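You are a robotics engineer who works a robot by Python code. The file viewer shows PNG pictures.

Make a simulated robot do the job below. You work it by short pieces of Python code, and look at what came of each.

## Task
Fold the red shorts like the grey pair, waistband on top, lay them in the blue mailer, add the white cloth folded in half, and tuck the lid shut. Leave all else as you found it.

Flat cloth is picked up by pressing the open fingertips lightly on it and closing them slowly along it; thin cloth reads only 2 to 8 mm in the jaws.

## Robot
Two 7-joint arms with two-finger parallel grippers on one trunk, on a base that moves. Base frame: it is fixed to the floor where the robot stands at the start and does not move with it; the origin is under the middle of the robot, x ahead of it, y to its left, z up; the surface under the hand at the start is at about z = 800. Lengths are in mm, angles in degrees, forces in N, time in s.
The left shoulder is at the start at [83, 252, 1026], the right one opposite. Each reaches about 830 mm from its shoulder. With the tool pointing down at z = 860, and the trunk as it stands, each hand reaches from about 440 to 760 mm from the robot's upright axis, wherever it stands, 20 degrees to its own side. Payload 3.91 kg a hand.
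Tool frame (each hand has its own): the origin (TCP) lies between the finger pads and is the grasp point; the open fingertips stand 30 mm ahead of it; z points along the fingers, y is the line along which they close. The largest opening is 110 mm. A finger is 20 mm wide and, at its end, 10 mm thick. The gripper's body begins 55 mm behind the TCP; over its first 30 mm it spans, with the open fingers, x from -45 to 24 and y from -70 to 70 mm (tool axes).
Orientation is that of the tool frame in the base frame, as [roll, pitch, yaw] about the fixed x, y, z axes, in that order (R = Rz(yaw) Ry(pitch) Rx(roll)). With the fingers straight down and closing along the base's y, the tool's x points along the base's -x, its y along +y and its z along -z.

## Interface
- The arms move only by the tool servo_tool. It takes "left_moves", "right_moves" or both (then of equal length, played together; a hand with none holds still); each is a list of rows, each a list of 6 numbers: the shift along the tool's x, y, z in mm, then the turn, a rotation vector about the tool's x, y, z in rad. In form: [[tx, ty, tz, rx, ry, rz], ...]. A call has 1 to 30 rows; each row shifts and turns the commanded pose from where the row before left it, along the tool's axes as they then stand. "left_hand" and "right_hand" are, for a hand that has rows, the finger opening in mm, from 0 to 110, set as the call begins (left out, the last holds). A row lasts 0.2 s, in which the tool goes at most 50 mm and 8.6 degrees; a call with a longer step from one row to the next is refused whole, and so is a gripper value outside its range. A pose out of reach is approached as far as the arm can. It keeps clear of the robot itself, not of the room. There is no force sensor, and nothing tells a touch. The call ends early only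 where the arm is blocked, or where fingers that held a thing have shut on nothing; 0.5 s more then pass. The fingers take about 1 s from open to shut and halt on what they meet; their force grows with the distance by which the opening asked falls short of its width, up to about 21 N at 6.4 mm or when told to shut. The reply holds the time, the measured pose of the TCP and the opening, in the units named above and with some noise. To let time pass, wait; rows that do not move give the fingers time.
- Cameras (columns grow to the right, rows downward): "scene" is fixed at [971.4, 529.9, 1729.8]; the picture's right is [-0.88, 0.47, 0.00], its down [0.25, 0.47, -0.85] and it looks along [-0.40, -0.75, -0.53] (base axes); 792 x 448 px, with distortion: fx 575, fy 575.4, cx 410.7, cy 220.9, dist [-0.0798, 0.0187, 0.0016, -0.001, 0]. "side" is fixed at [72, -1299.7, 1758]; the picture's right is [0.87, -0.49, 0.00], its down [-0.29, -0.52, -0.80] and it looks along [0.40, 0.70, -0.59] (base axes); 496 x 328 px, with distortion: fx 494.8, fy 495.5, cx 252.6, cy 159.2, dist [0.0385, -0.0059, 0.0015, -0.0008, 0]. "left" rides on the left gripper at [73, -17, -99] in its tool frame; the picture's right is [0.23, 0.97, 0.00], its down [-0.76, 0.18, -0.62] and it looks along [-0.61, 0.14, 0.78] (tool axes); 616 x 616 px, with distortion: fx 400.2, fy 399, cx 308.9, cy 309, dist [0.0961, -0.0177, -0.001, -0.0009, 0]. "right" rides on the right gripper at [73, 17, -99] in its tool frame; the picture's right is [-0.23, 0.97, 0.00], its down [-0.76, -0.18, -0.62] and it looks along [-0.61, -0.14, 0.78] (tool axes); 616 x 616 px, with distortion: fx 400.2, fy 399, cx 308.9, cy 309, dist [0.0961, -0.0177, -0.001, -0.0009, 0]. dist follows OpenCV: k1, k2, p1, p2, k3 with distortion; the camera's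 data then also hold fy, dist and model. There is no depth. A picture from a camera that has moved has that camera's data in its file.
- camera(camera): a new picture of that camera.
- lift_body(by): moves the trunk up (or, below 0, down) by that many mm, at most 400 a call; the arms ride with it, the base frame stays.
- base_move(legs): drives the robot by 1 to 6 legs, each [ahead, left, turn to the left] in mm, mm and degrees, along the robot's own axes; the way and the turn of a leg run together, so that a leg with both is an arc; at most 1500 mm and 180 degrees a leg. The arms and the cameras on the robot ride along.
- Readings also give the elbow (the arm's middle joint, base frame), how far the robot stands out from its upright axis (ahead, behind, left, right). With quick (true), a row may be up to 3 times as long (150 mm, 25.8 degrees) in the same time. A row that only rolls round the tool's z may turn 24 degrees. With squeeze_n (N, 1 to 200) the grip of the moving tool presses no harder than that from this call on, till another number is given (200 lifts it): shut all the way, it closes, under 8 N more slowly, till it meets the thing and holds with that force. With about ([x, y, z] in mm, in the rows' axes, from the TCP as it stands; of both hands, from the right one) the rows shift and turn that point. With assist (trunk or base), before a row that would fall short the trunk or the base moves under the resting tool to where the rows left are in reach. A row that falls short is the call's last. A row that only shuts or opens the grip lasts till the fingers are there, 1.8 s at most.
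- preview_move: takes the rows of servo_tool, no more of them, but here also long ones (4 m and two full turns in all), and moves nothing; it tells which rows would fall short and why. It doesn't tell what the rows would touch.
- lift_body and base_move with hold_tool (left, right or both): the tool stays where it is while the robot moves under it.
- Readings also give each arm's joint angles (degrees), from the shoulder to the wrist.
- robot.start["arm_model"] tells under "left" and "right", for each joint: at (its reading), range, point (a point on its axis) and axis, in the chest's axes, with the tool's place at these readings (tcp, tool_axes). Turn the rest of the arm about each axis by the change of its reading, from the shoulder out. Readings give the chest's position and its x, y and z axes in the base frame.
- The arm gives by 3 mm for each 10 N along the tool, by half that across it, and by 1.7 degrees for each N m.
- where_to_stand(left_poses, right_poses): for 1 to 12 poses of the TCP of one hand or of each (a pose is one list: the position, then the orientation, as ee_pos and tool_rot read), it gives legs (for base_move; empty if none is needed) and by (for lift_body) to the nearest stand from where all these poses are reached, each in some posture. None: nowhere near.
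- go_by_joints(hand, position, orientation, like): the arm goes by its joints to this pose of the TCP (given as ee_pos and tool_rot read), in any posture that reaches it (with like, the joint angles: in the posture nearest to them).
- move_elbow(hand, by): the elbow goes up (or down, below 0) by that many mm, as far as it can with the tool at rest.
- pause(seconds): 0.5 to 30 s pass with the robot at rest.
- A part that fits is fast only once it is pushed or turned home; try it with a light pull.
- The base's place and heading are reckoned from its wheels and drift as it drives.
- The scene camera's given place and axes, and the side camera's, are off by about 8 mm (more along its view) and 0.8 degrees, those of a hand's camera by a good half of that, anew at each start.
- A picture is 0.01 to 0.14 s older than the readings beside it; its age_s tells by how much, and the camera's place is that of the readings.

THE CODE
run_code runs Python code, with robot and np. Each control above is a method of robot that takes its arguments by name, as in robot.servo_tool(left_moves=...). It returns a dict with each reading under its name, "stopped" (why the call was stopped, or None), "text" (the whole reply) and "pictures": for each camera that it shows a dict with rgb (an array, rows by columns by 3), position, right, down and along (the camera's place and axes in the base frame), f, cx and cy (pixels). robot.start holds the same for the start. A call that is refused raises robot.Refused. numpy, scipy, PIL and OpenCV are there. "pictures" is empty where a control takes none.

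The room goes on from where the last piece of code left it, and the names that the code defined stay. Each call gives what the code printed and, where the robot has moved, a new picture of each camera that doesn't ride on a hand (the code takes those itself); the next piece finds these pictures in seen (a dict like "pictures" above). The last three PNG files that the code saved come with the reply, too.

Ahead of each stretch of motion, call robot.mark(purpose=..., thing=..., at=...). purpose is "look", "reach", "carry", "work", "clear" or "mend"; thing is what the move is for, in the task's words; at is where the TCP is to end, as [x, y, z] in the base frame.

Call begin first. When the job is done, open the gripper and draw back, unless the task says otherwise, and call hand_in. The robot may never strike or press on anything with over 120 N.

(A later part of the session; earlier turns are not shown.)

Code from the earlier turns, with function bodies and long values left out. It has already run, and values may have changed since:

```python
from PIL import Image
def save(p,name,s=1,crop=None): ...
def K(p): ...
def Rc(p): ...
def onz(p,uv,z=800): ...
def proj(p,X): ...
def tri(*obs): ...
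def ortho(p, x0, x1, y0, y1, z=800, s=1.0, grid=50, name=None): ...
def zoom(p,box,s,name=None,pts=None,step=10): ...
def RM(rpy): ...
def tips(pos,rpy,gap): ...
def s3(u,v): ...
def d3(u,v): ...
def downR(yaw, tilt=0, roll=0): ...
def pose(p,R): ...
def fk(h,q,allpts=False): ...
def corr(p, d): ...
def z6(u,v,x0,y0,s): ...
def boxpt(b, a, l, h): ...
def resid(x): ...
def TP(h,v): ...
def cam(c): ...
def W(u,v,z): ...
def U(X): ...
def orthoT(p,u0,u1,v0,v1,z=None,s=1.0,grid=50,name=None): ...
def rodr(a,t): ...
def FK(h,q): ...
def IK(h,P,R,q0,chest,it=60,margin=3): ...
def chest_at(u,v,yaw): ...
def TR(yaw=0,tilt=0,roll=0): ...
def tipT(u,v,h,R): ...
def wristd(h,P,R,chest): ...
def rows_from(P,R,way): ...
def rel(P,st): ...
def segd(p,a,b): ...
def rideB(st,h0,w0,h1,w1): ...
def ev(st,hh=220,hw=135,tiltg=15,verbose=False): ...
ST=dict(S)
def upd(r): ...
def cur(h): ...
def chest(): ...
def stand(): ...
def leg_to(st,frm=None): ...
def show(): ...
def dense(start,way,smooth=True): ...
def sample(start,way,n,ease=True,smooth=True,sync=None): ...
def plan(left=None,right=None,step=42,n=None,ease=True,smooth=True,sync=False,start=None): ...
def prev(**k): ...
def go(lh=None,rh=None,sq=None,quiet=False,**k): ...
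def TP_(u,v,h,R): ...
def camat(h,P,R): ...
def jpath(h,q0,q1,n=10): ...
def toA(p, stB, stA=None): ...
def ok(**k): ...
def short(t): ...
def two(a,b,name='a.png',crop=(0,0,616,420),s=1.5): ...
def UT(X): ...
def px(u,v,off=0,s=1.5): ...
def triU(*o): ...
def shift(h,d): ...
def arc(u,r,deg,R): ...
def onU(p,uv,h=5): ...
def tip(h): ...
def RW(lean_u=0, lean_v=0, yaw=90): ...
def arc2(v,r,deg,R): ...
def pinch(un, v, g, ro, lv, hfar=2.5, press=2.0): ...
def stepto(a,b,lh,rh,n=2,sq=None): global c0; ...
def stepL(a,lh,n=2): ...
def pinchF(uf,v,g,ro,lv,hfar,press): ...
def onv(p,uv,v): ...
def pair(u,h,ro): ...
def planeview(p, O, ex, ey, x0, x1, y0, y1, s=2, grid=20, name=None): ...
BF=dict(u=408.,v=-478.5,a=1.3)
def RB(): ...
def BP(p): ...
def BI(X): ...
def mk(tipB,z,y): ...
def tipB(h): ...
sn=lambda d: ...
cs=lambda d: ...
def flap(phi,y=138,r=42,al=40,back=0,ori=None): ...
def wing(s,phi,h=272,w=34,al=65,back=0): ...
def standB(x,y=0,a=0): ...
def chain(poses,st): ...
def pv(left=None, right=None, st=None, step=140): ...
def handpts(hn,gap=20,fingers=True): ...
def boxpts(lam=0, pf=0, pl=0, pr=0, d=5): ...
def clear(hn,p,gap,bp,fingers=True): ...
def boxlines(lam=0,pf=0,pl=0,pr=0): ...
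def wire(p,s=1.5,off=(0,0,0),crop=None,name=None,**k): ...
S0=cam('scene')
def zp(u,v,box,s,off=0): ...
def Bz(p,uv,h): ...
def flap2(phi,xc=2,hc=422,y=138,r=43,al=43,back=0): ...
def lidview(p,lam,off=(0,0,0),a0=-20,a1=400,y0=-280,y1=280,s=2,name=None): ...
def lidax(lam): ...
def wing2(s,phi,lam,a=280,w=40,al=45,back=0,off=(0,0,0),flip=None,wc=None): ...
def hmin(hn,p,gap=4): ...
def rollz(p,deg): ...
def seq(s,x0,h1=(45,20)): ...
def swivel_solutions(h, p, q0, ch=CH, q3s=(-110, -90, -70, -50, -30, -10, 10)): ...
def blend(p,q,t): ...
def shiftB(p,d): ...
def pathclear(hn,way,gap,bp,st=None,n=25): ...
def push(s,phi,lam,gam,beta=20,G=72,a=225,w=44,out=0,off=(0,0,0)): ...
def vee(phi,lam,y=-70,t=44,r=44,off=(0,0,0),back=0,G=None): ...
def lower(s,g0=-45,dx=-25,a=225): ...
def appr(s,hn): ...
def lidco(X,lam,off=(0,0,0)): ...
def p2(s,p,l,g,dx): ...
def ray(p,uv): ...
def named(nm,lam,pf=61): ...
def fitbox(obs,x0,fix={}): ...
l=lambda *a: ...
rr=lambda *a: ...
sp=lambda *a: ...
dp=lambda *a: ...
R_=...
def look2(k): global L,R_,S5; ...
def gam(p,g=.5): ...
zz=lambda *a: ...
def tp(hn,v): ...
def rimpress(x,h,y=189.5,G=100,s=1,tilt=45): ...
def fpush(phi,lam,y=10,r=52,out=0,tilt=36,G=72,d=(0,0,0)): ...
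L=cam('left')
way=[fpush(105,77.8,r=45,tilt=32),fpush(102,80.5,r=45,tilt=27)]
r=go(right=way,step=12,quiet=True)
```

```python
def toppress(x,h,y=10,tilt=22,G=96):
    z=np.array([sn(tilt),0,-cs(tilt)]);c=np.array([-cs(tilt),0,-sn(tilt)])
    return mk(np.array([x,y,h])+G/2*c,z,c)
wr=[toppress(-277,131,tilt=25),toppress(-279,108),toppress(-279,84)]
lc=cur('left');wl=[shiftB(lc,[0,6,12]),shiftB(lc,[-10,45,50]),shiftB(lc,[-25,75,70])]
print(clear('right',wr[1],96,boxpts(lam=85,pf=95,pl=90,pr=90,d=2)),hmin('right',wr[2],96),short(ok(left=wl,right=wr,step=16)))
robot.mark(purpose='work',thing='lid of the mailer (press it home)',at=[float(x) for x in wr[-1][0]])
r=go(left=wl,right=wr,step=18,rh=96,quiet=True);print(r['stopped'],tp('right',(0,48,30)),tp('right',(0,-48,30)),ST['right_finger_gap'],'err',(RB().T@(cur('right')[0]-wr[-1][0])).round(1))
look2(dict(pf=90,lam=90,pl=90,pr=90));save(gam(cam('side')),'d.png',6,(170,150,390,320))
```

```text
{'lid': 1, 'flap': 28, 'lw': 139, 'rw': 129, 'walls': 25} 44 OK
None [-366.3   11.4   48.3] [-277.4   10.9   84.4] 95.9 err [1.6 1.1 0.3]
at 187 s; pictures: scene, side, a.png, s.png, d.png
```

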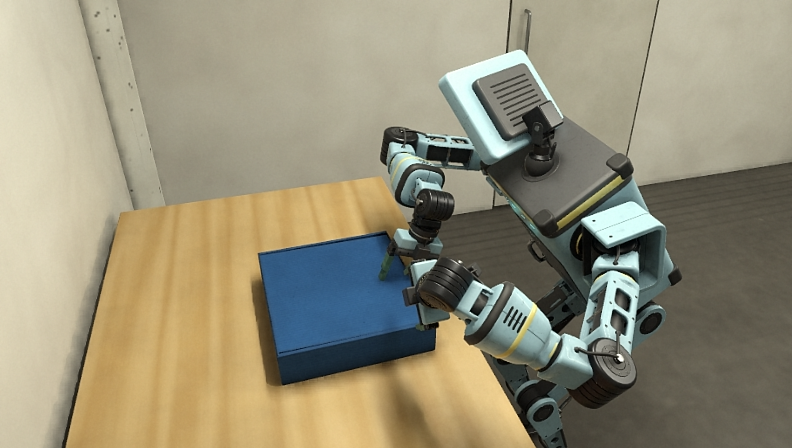

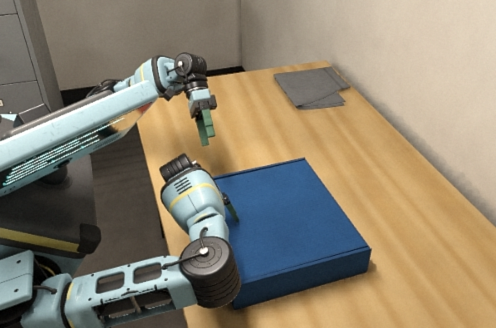

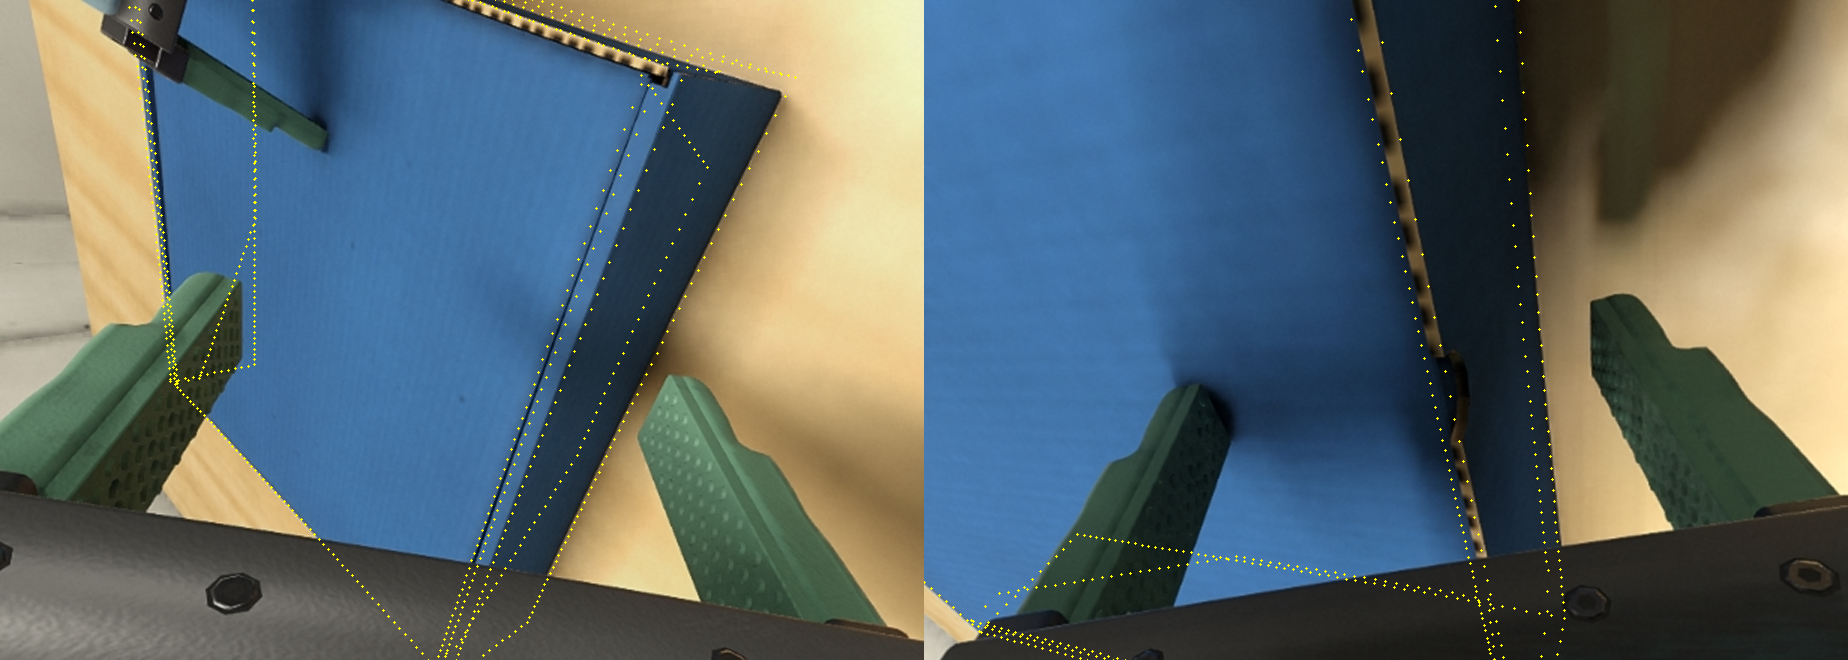

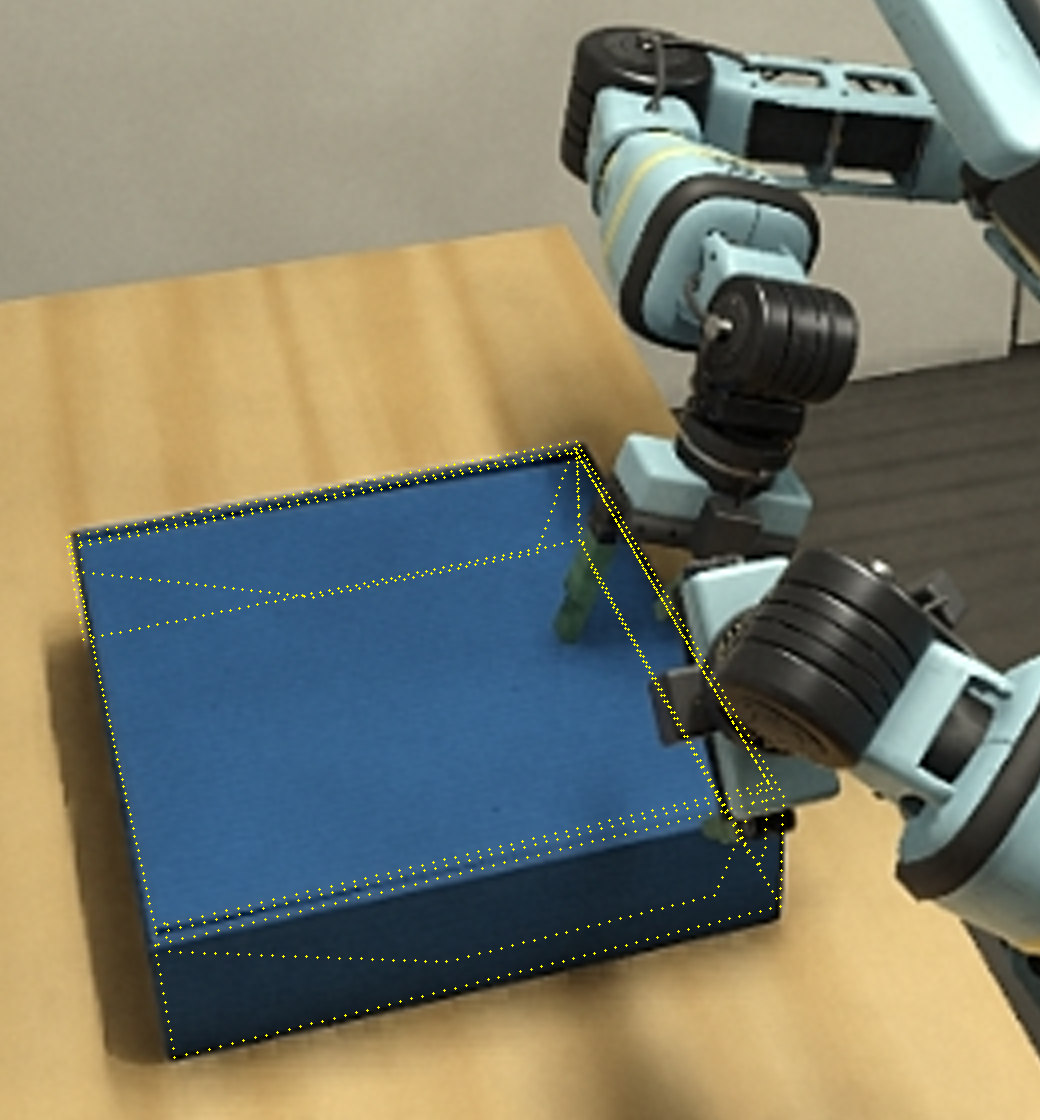

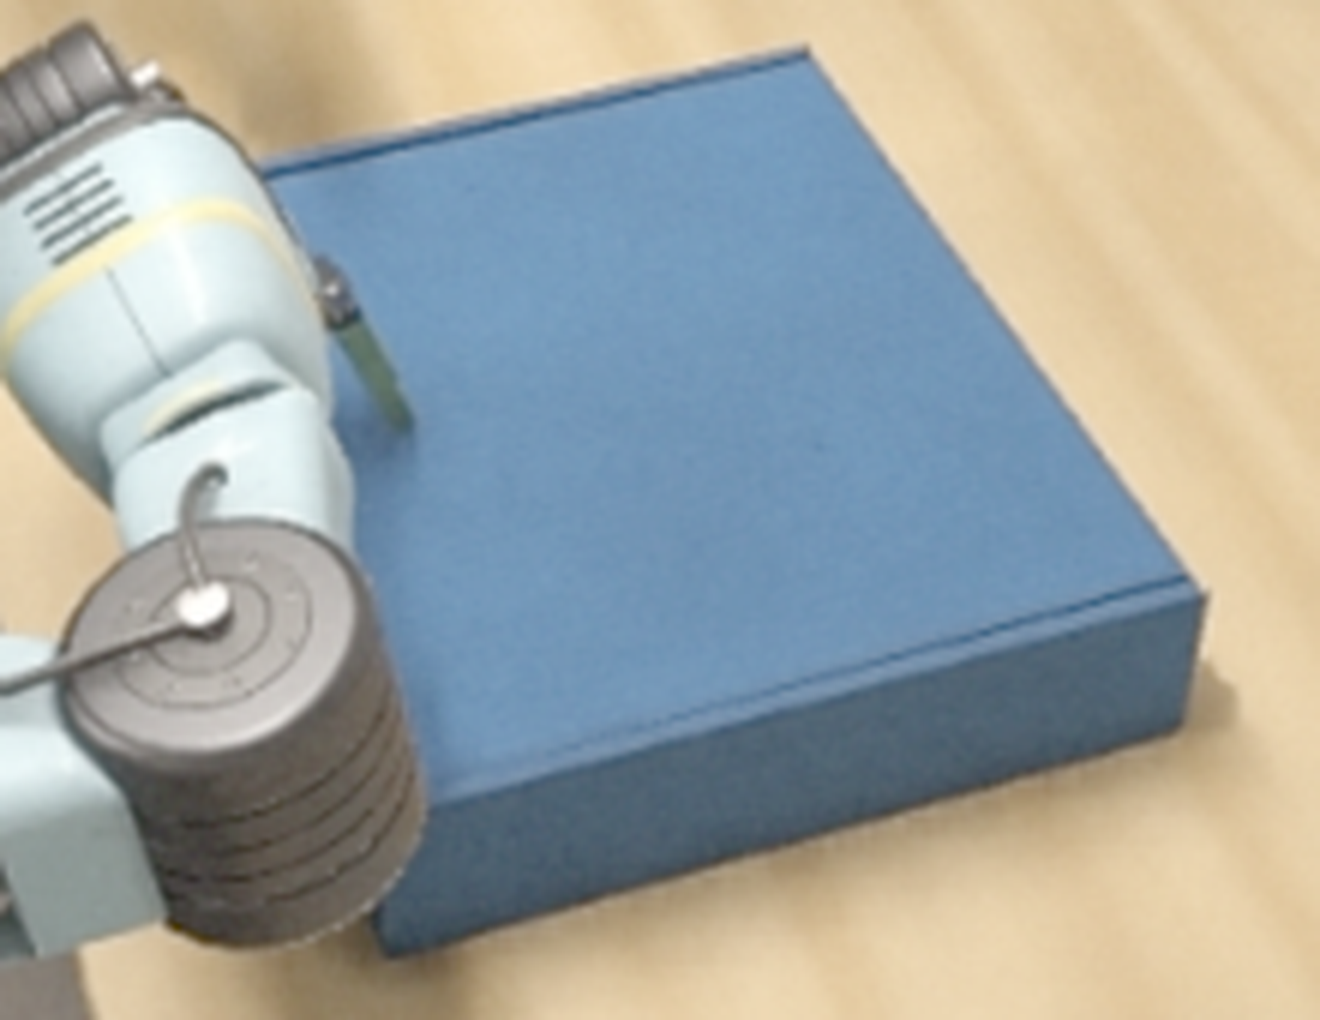

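```python
Rb=cam('right')
pp=toppress(-278,78.5,y=10.5)
r=go(right=[pp],n=1,ease=False,quiet=True);print(r['stopped'],tp('right',(0,-48,30)),ST['right_finger_gap'],'err',(RB().T@(cur('right')[0]-pp[0])).round(1))
look2(dict(pf=90,lam=90,pl=90,pr=90));save(gam(L),'d.png',4,(330,0,560,200))
```

```text
None [-277.5   11.    84.2] 96.8 err [0.3 0.2 4.5]
at 188 s; pictures: scene, side, a.png, s.png, d.png
```

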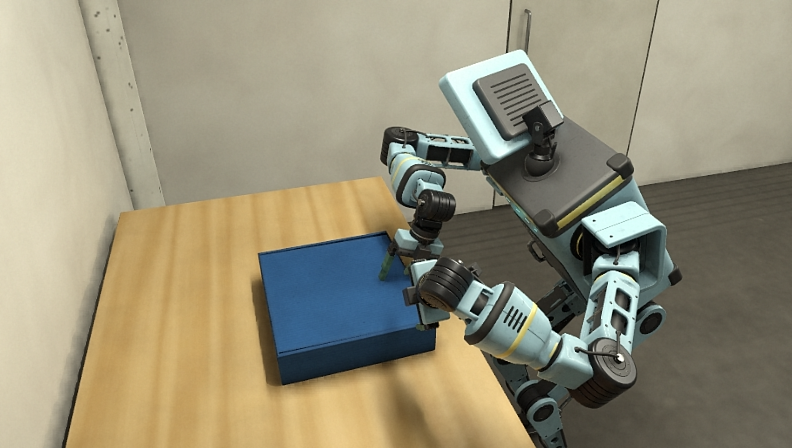

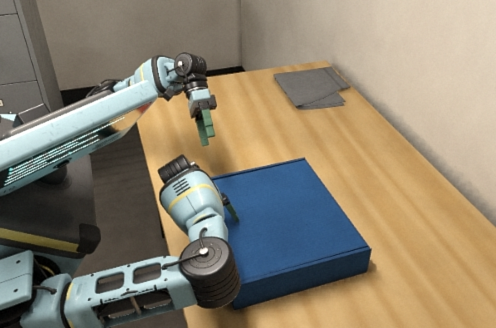

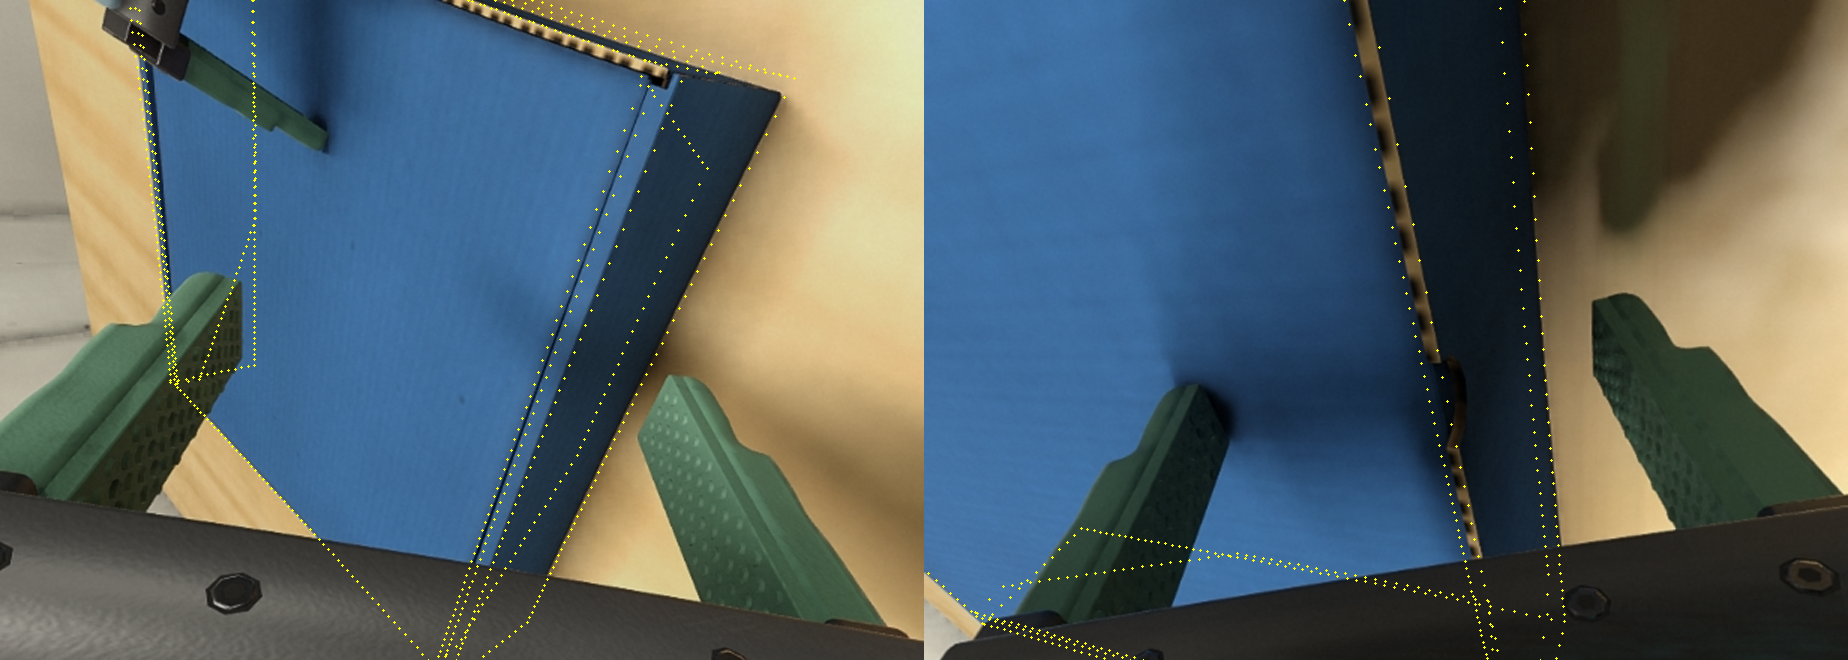

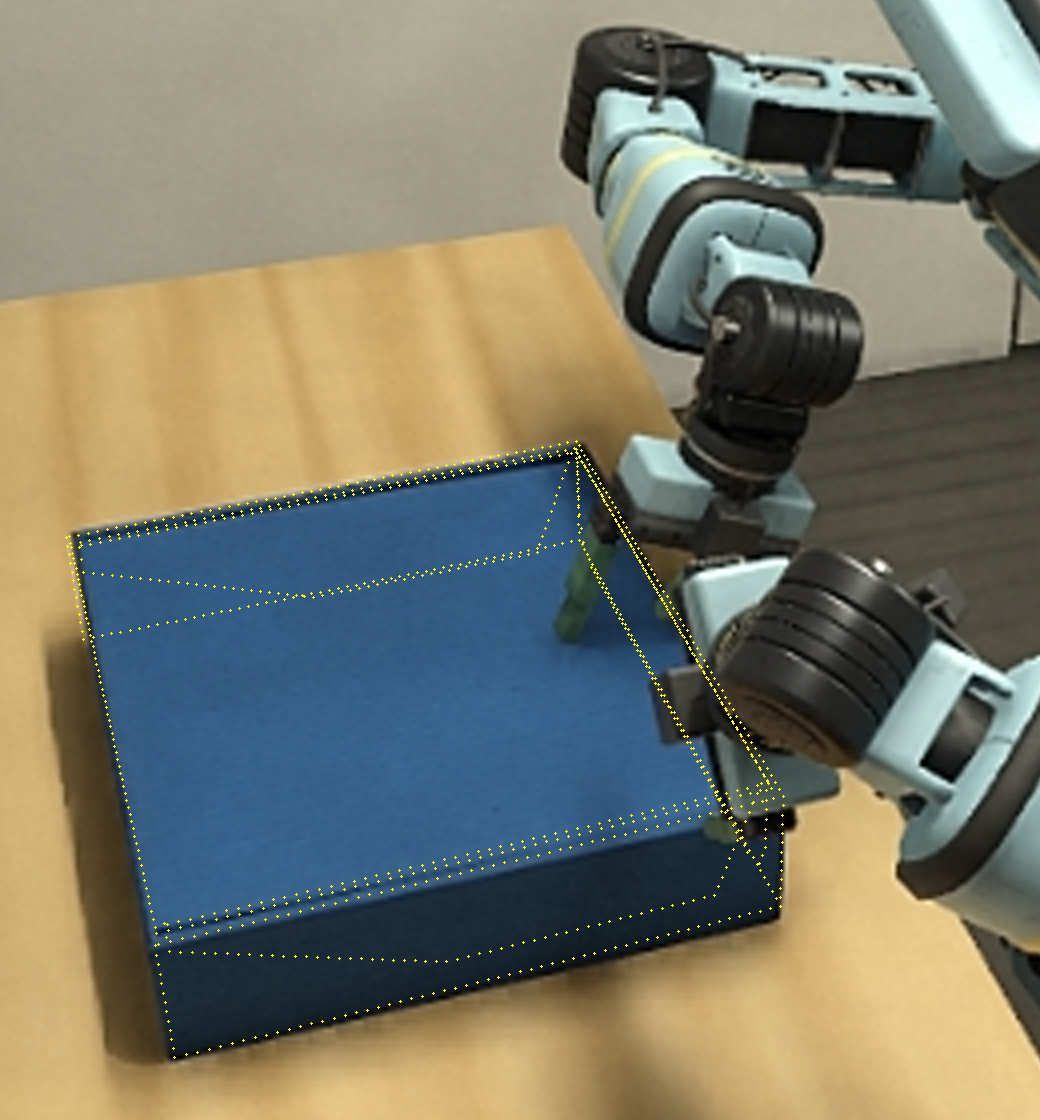

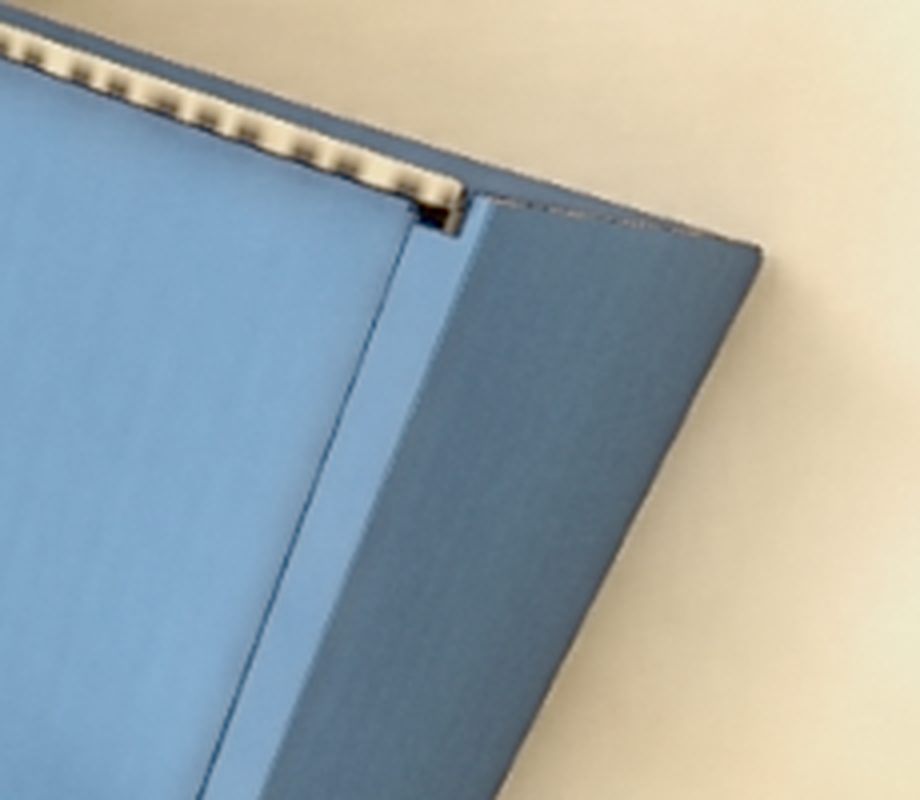

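```python
tg=shiftB(pp,[-44,1,0])
robot.mark(purpose='mend',thing='mailer (slide it back to where it stood)',at=[float(x) for x in tg[0]])
print(short(ok(right=[tg],start={'right':pp},n=4)))
r=go(right=[tg],start={'right':pp},n=4,quiet=True);print(r['stopped'],tp('right',(0,-48,30)),ST['right_finger_gap'],'err',(RB().T@(cur('right')[0]-tg[0])).round(1))
L=cam('left');R_=cam('right');S5=cam('scene');k=dict(pf=90,lam=90,pl=90,pr=90)
Image.fromarray(np.hstack([wire(L,crop=(0,0,616,440),off=(-43,0,0),**k),wire(R_,crop=(0,0,616,440),off=(-43,0,0),**k)])).save('a.png')
Image.fromarray(np.hstack([zoom(S0,(260,220,470,390),4.3),zoom(S5,(260,220,470,390),4.3)])).save('s.png')
```

```text
OK
None [-318.5   11.    84.2] 98.6 err [ 3.3 -0.6  4.2]
at 189 s; pictures: scene, side, a.png, s.png
```

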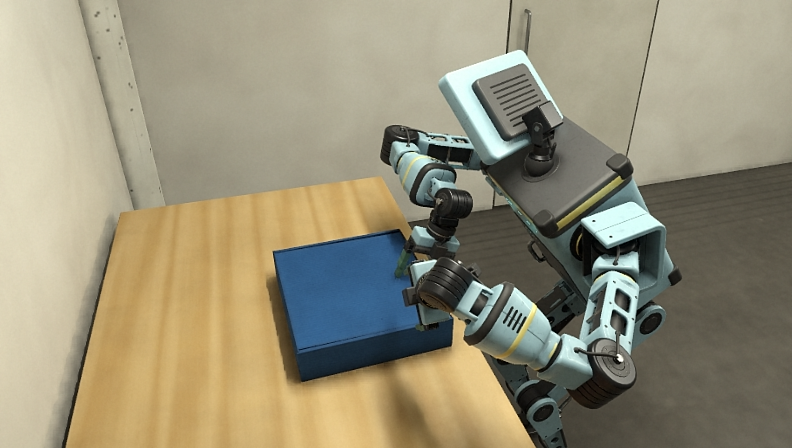

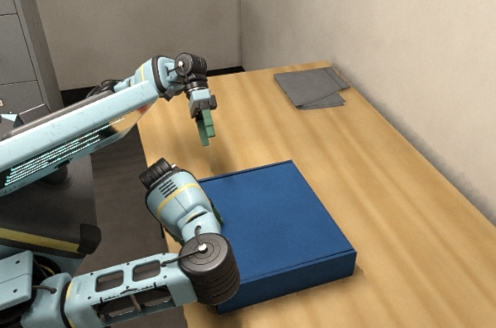

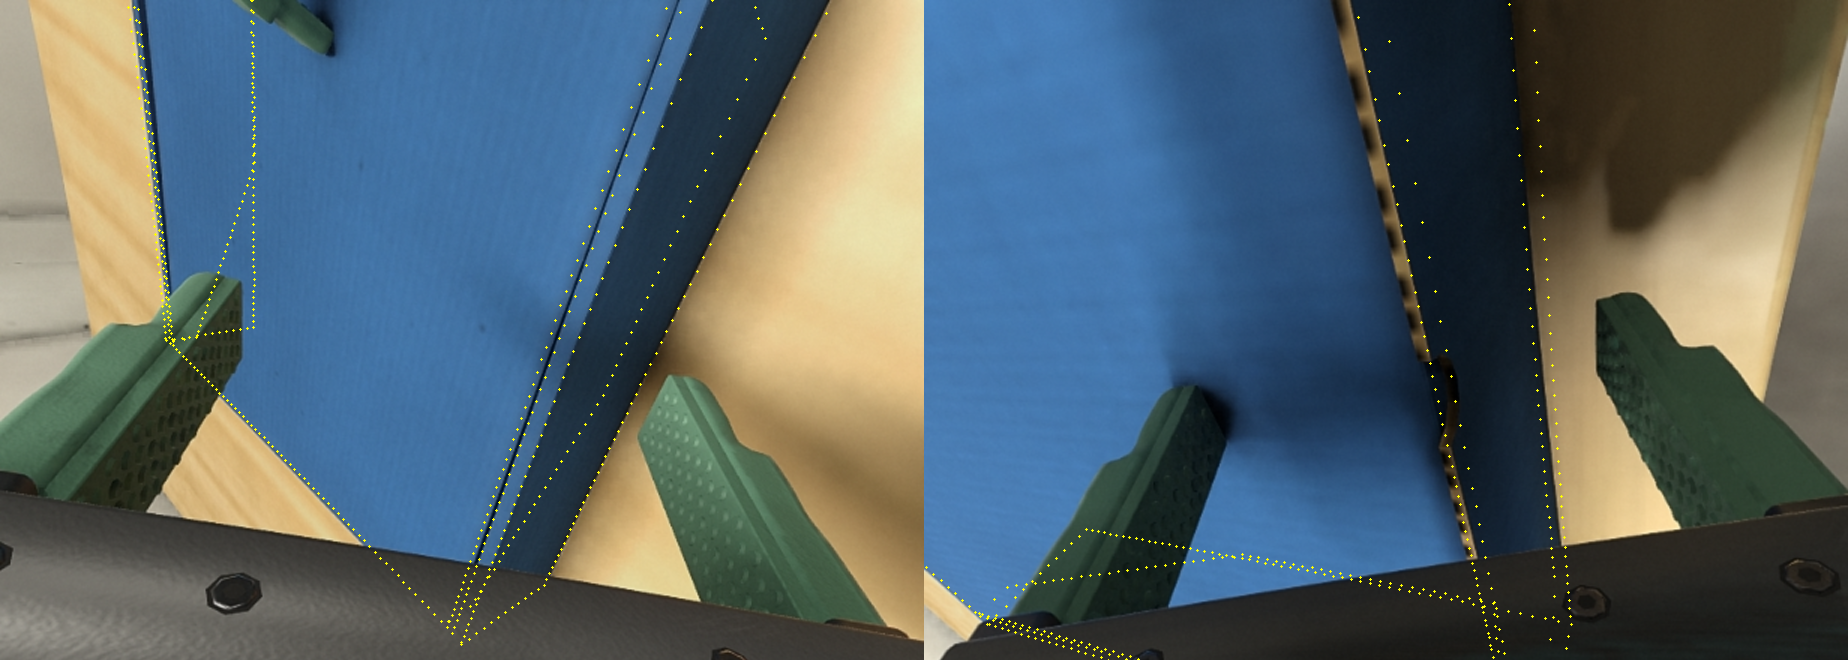

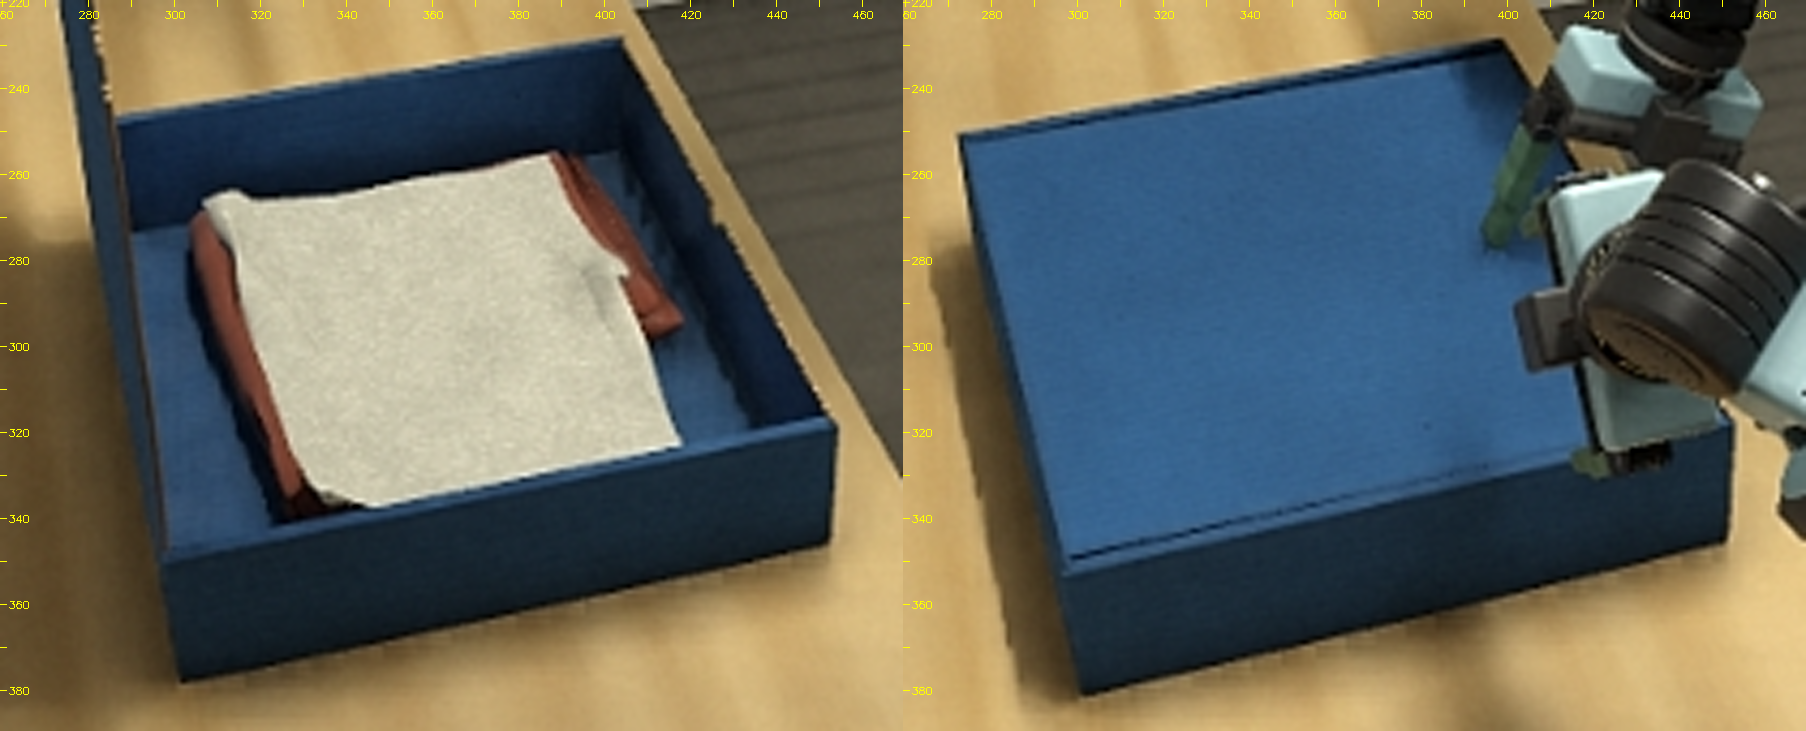

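```python
p=U(BP([-41,0,0]));BF['u'],BF['v']=float(p[0]),float(p[1])
wr=[shiftB(tg,[3,0,30]),shiftB(tg,[0,-60,100]),shiftB(tg,[-5,-260,135])]
lc=cur('left');wl=[shiftB(lc,[-10,50,60])]
t=short(ok(left=wl,right=wr,start={'right':tg}));print(t)
if t=='OK':
    robot.mark(purpose='clear',thing='mailer',at=[float(x) for x in wr[-1][0]])
    go(left=wl,right=wr,start={'right':tg},lh=100,rh=100)
    L=cam('left');R_=cam('right');S6=cam('scene');D6=cam('side')
    two(L,R_);save(S6,'s.png',4,(240,190,500,400));save(D6,'d.png',3)
```

```text
OK
left tip(u,v,h) [ 150.9 -214.5  246.7] z [ 0.03 -0.71 -0.7 ] y [-0.03  0.7  -0.71] gap 100.3 q [119.2, 58.5, -50.8, 89.8, -55.4, 95.8, -135.5] elbow [ -93.   36. 1023.]
right tip(u,v,h) [  93.5 -738.2  193.9] z [ 0.37  0.01 -0.93] y [-0.93 -0.05 -0.37] gap 99.9 q [142.3, 59.9, -74.8, 128.4, 96.1, -100.2, -22.8] elbow [  -88. -1013.  1088.]
stand [-363.3 -491.9    1.5] chest z 1033.7 stopped None t 191.9
at 192 s; pictures: scene, side, a.png, s.png, d.png
```

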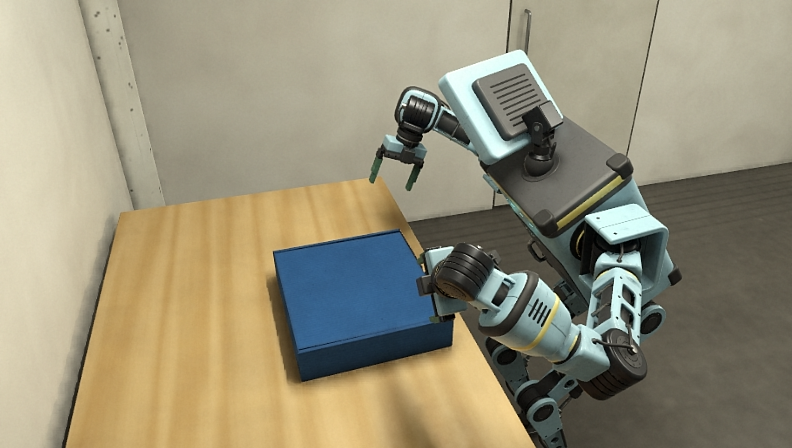

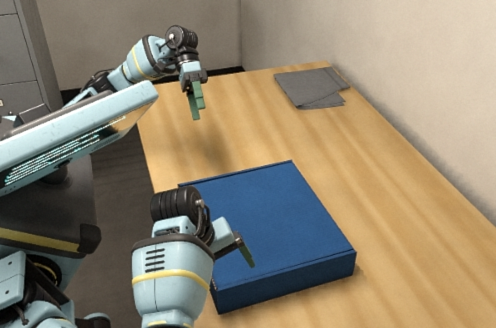

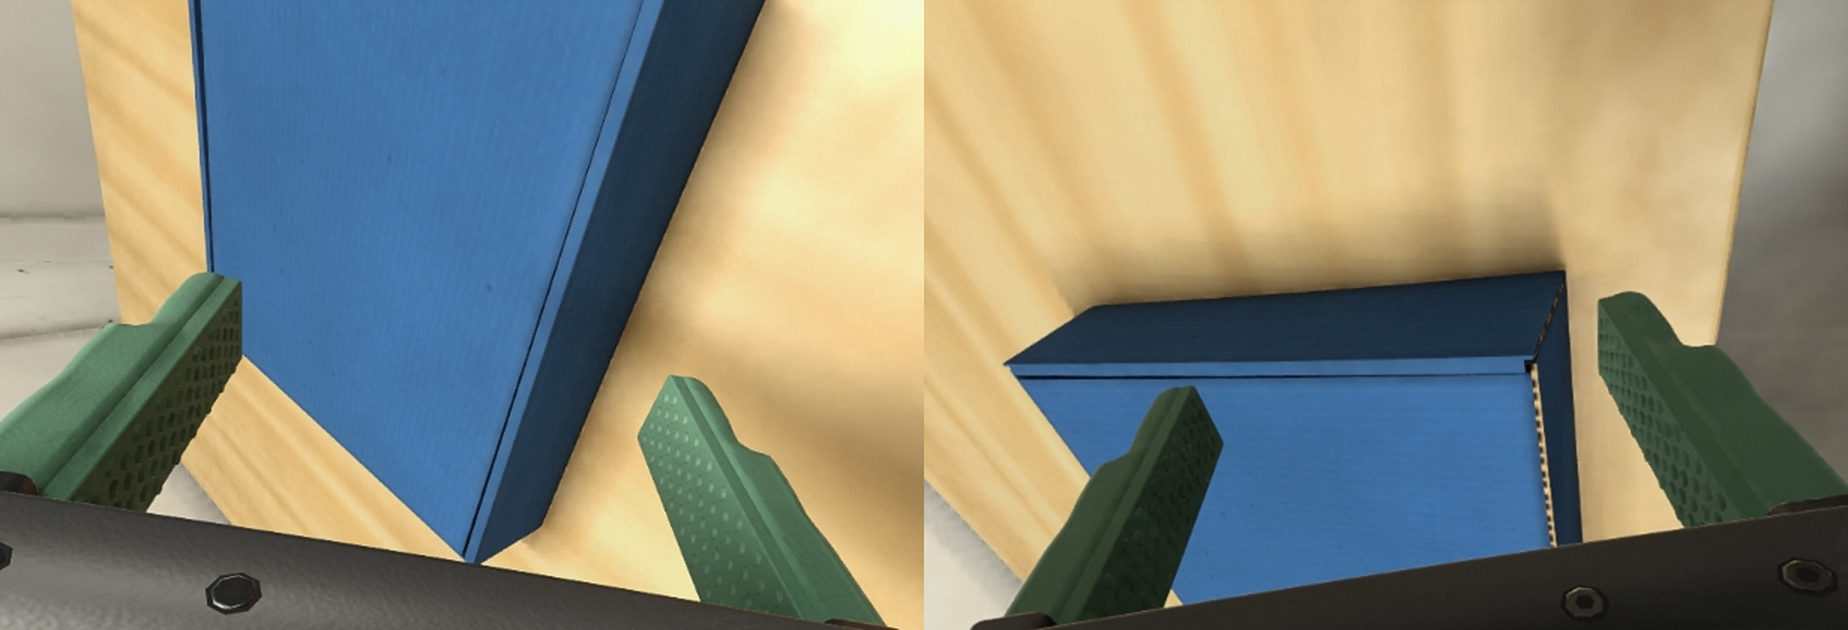

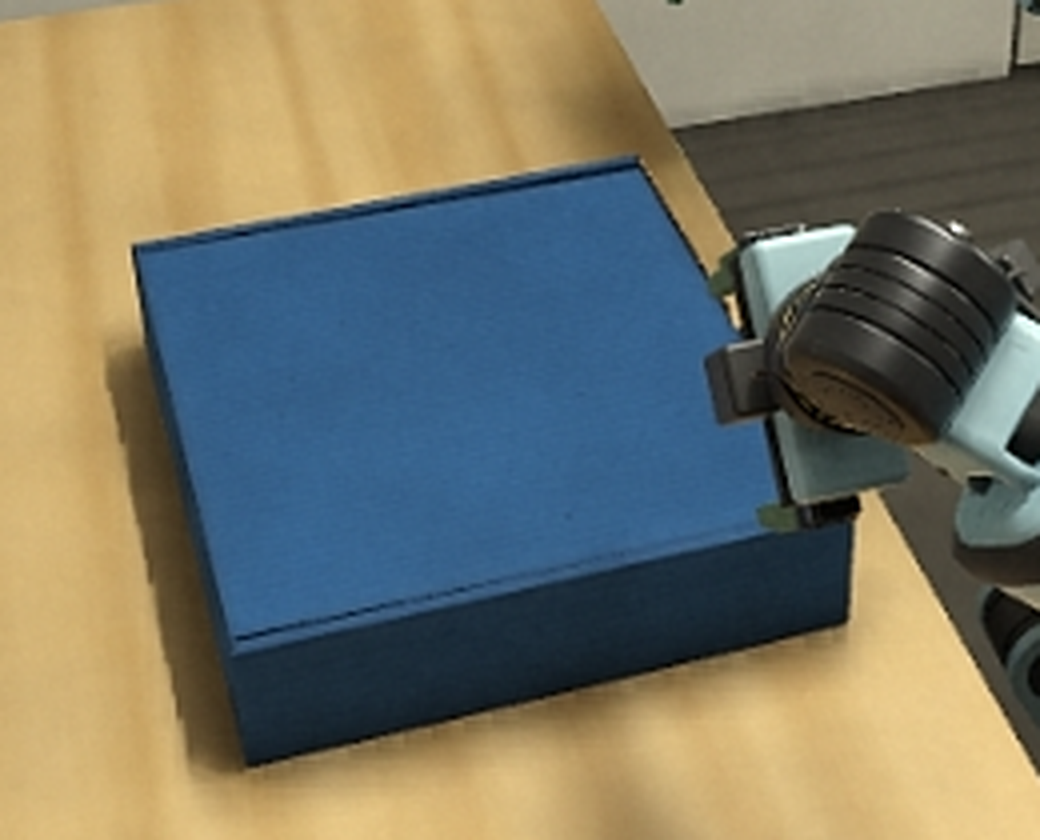

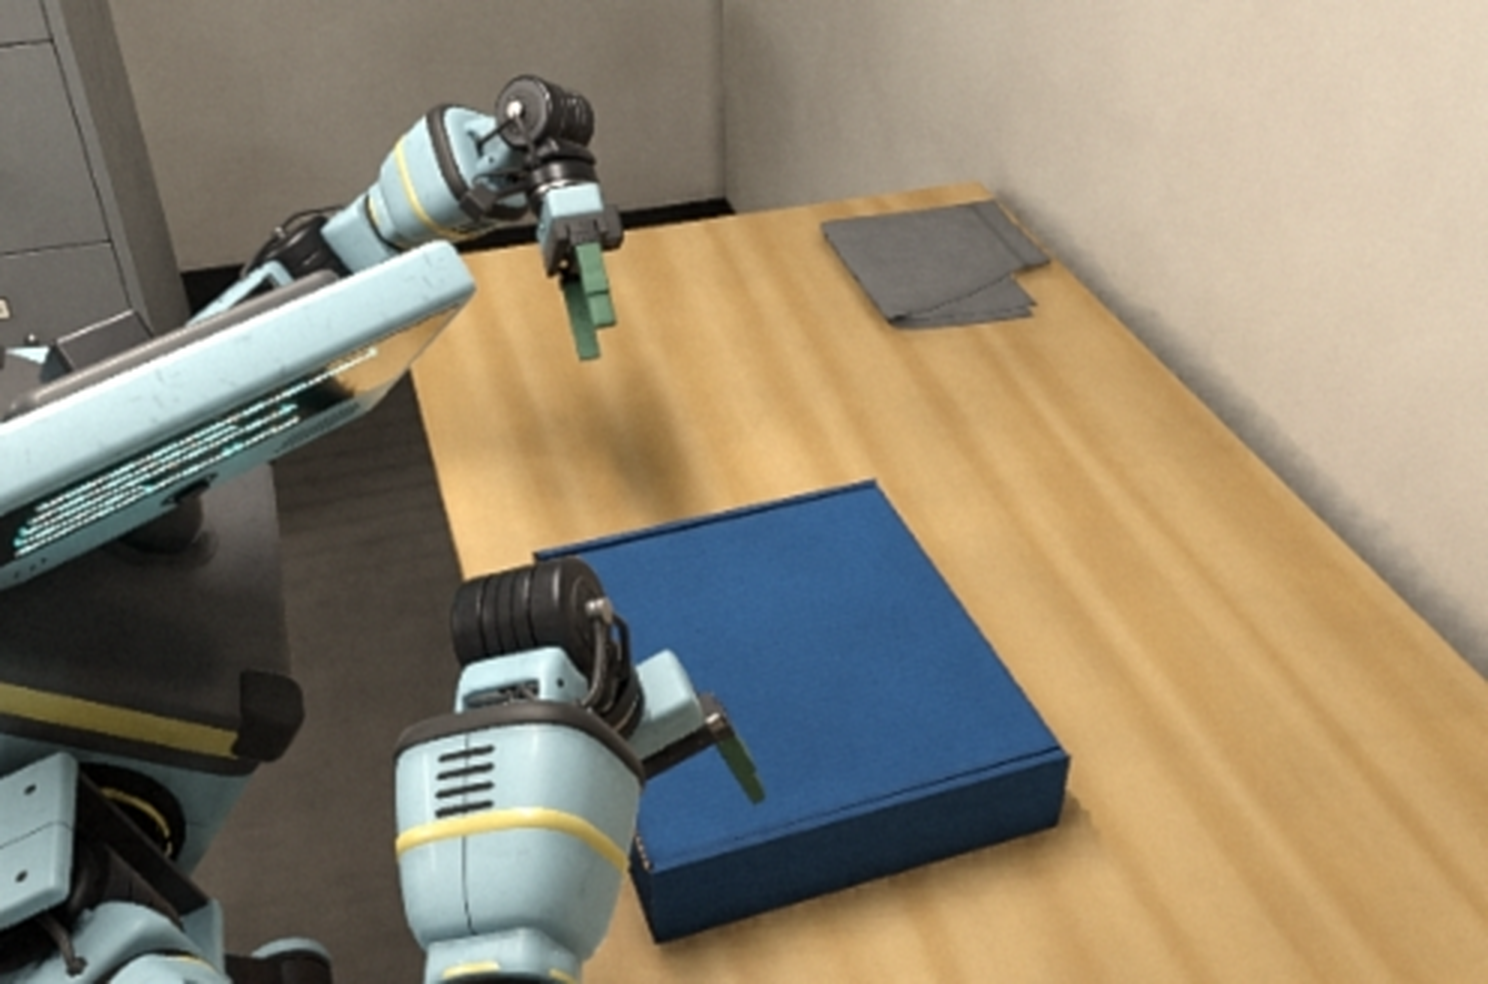

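```python
upd(robot.pause(seconds=4))
R2=cam('right');L2=cam('left')
a=zoom(R_,(330,150,460,380),4);b=zoom(R2,(330,150,460,380),4)
Image.fromarray(np.hstack([a,b])).save('a.png')
S7=cam('scene')
Image.fromarray(np.hstack([zoom(S6,(260,220,470,390),4.3),zoom(S7,(260,220,470,390),4.3)])).save('s.png')
bs=(260,220)
for nm,a_,b_ in(('rear left',(181,683),(1082,695)),('front left',(829,542),(1727,541))): print(nm,(Bz(S5,zp(*b_,bs,4.3,903),0)-Bz(S0,zp(*a_,bs,4.3),0)).round(1))
```

```text
Traceback (most recent call last):
  File "code127", line 8, in <module>
    for nm,a_,b_ in(('rear left',(181,683),(1082,695)),('front left',(829,542),(1727,541))): print(nm,(Bz(S5,zp(*b_,bs,4.3,903),0)-Bz(S0,zp(*a_,bs,4.3),0)).round(1))
                                                                                                       ~~^^^^^^^^^^^^^^^^^^^^^^^^^
  File "code88", line 3, in Bz
    def Bz(p,uv,h): return BI(onz(p,uv,ZT+h))
                              ~~~^^^^^^^^^^^
  File "code2", line 11, in onz
    d=ray(p,uv); o=np.array(p['position'],float); return o+d*(z-o[2])/d[2]
                                                           ~^^~~~~~~~
TypeError: can't multiply sequence by non-int of type 'numpy.float64'
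at 196 s; pictures: scene, side, a.png, s.png
```

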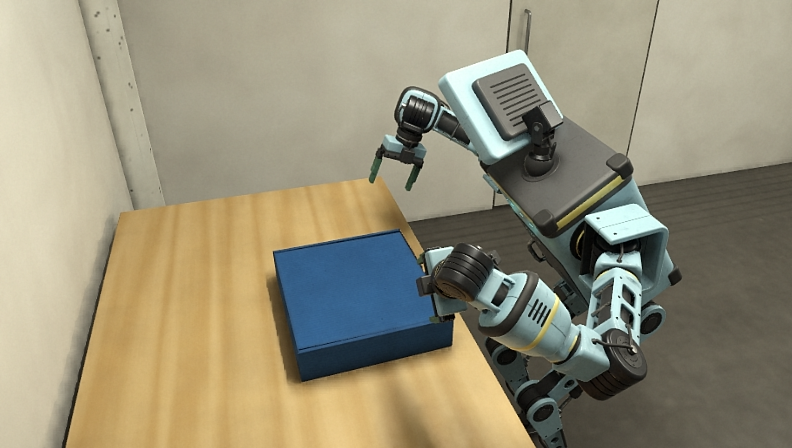

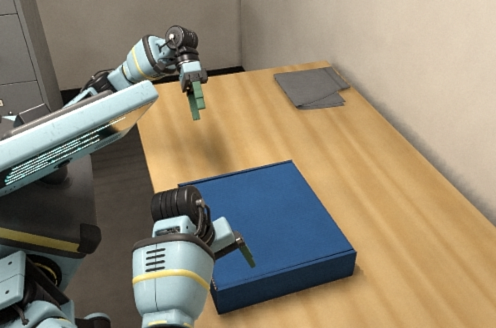

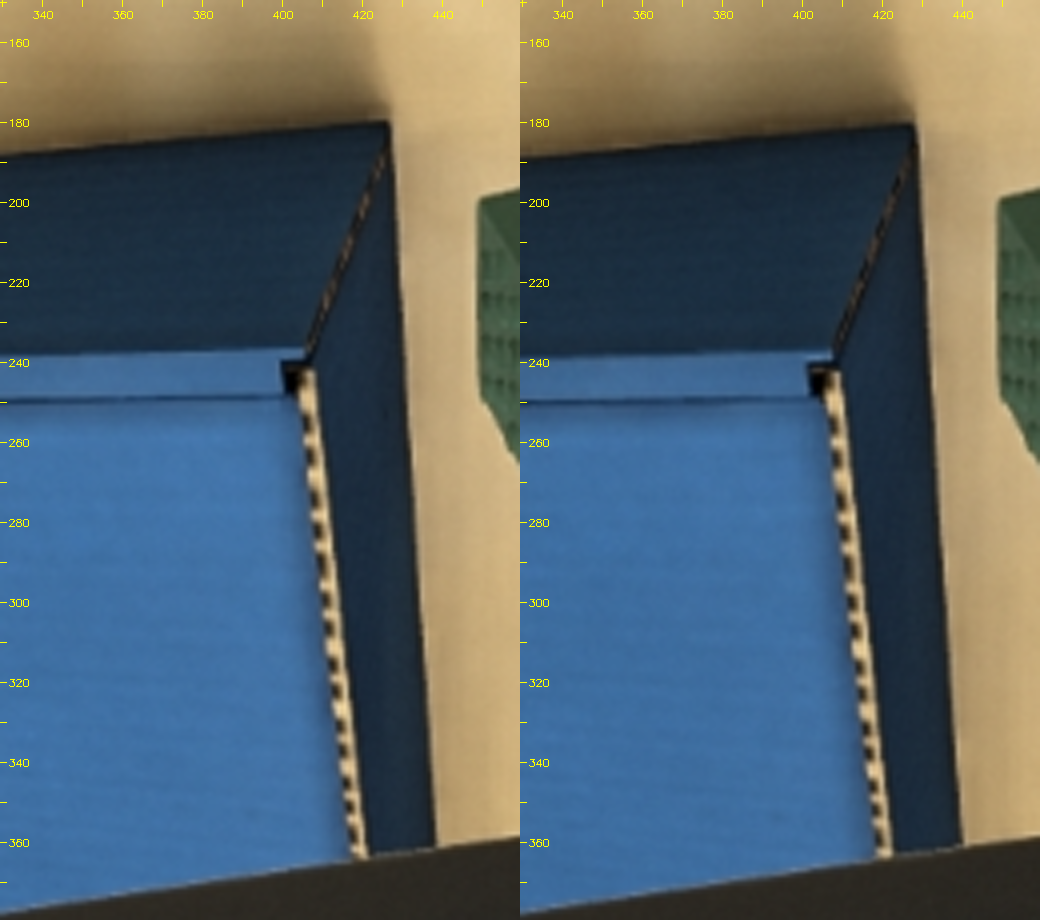

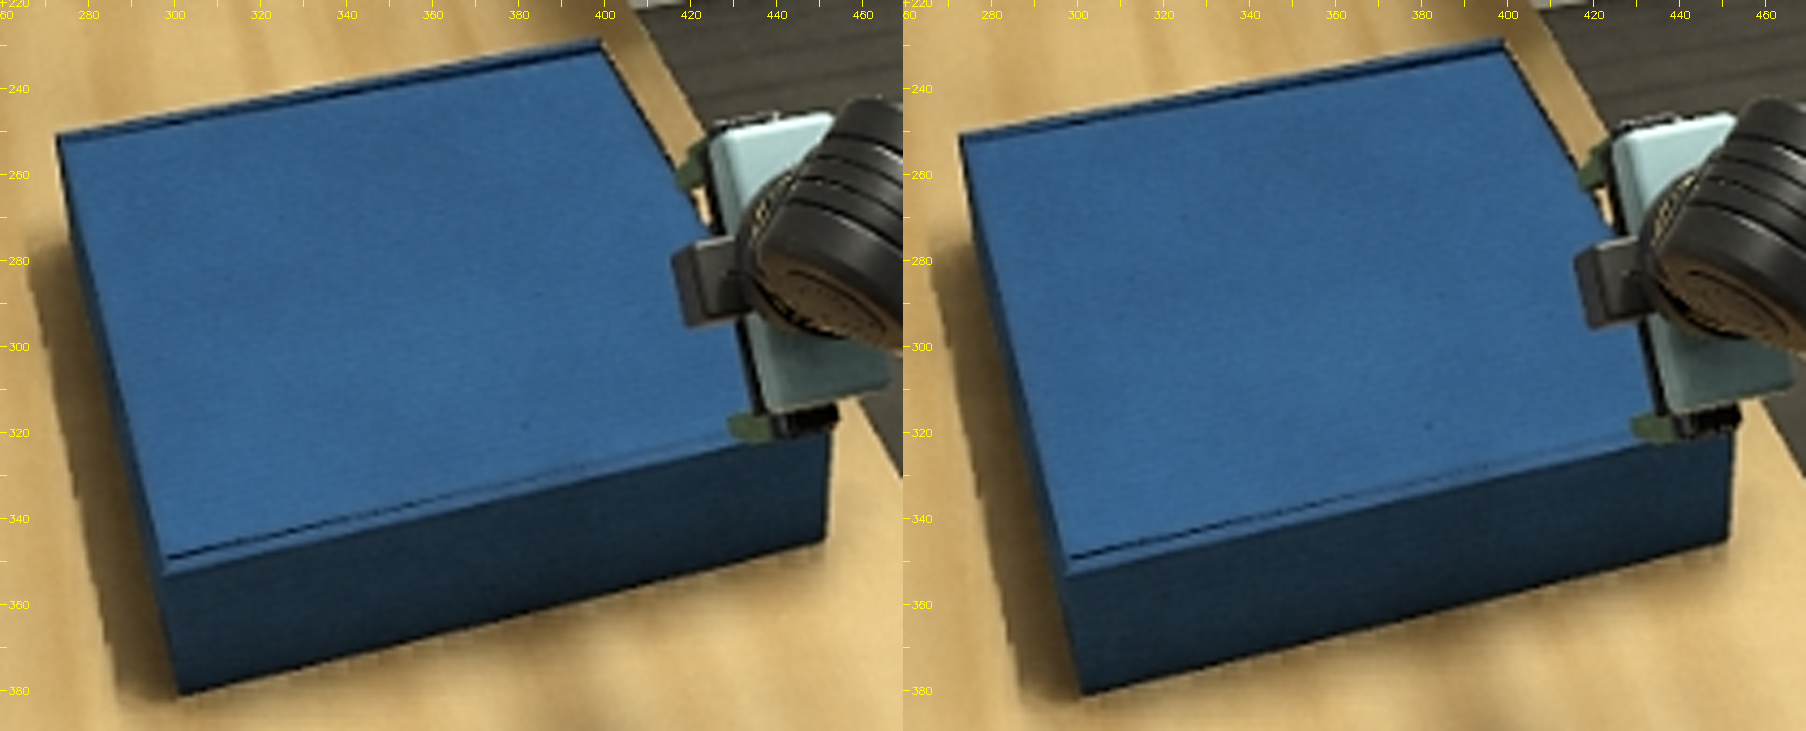

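Request:
hand_in()

```text
Handed in.
```

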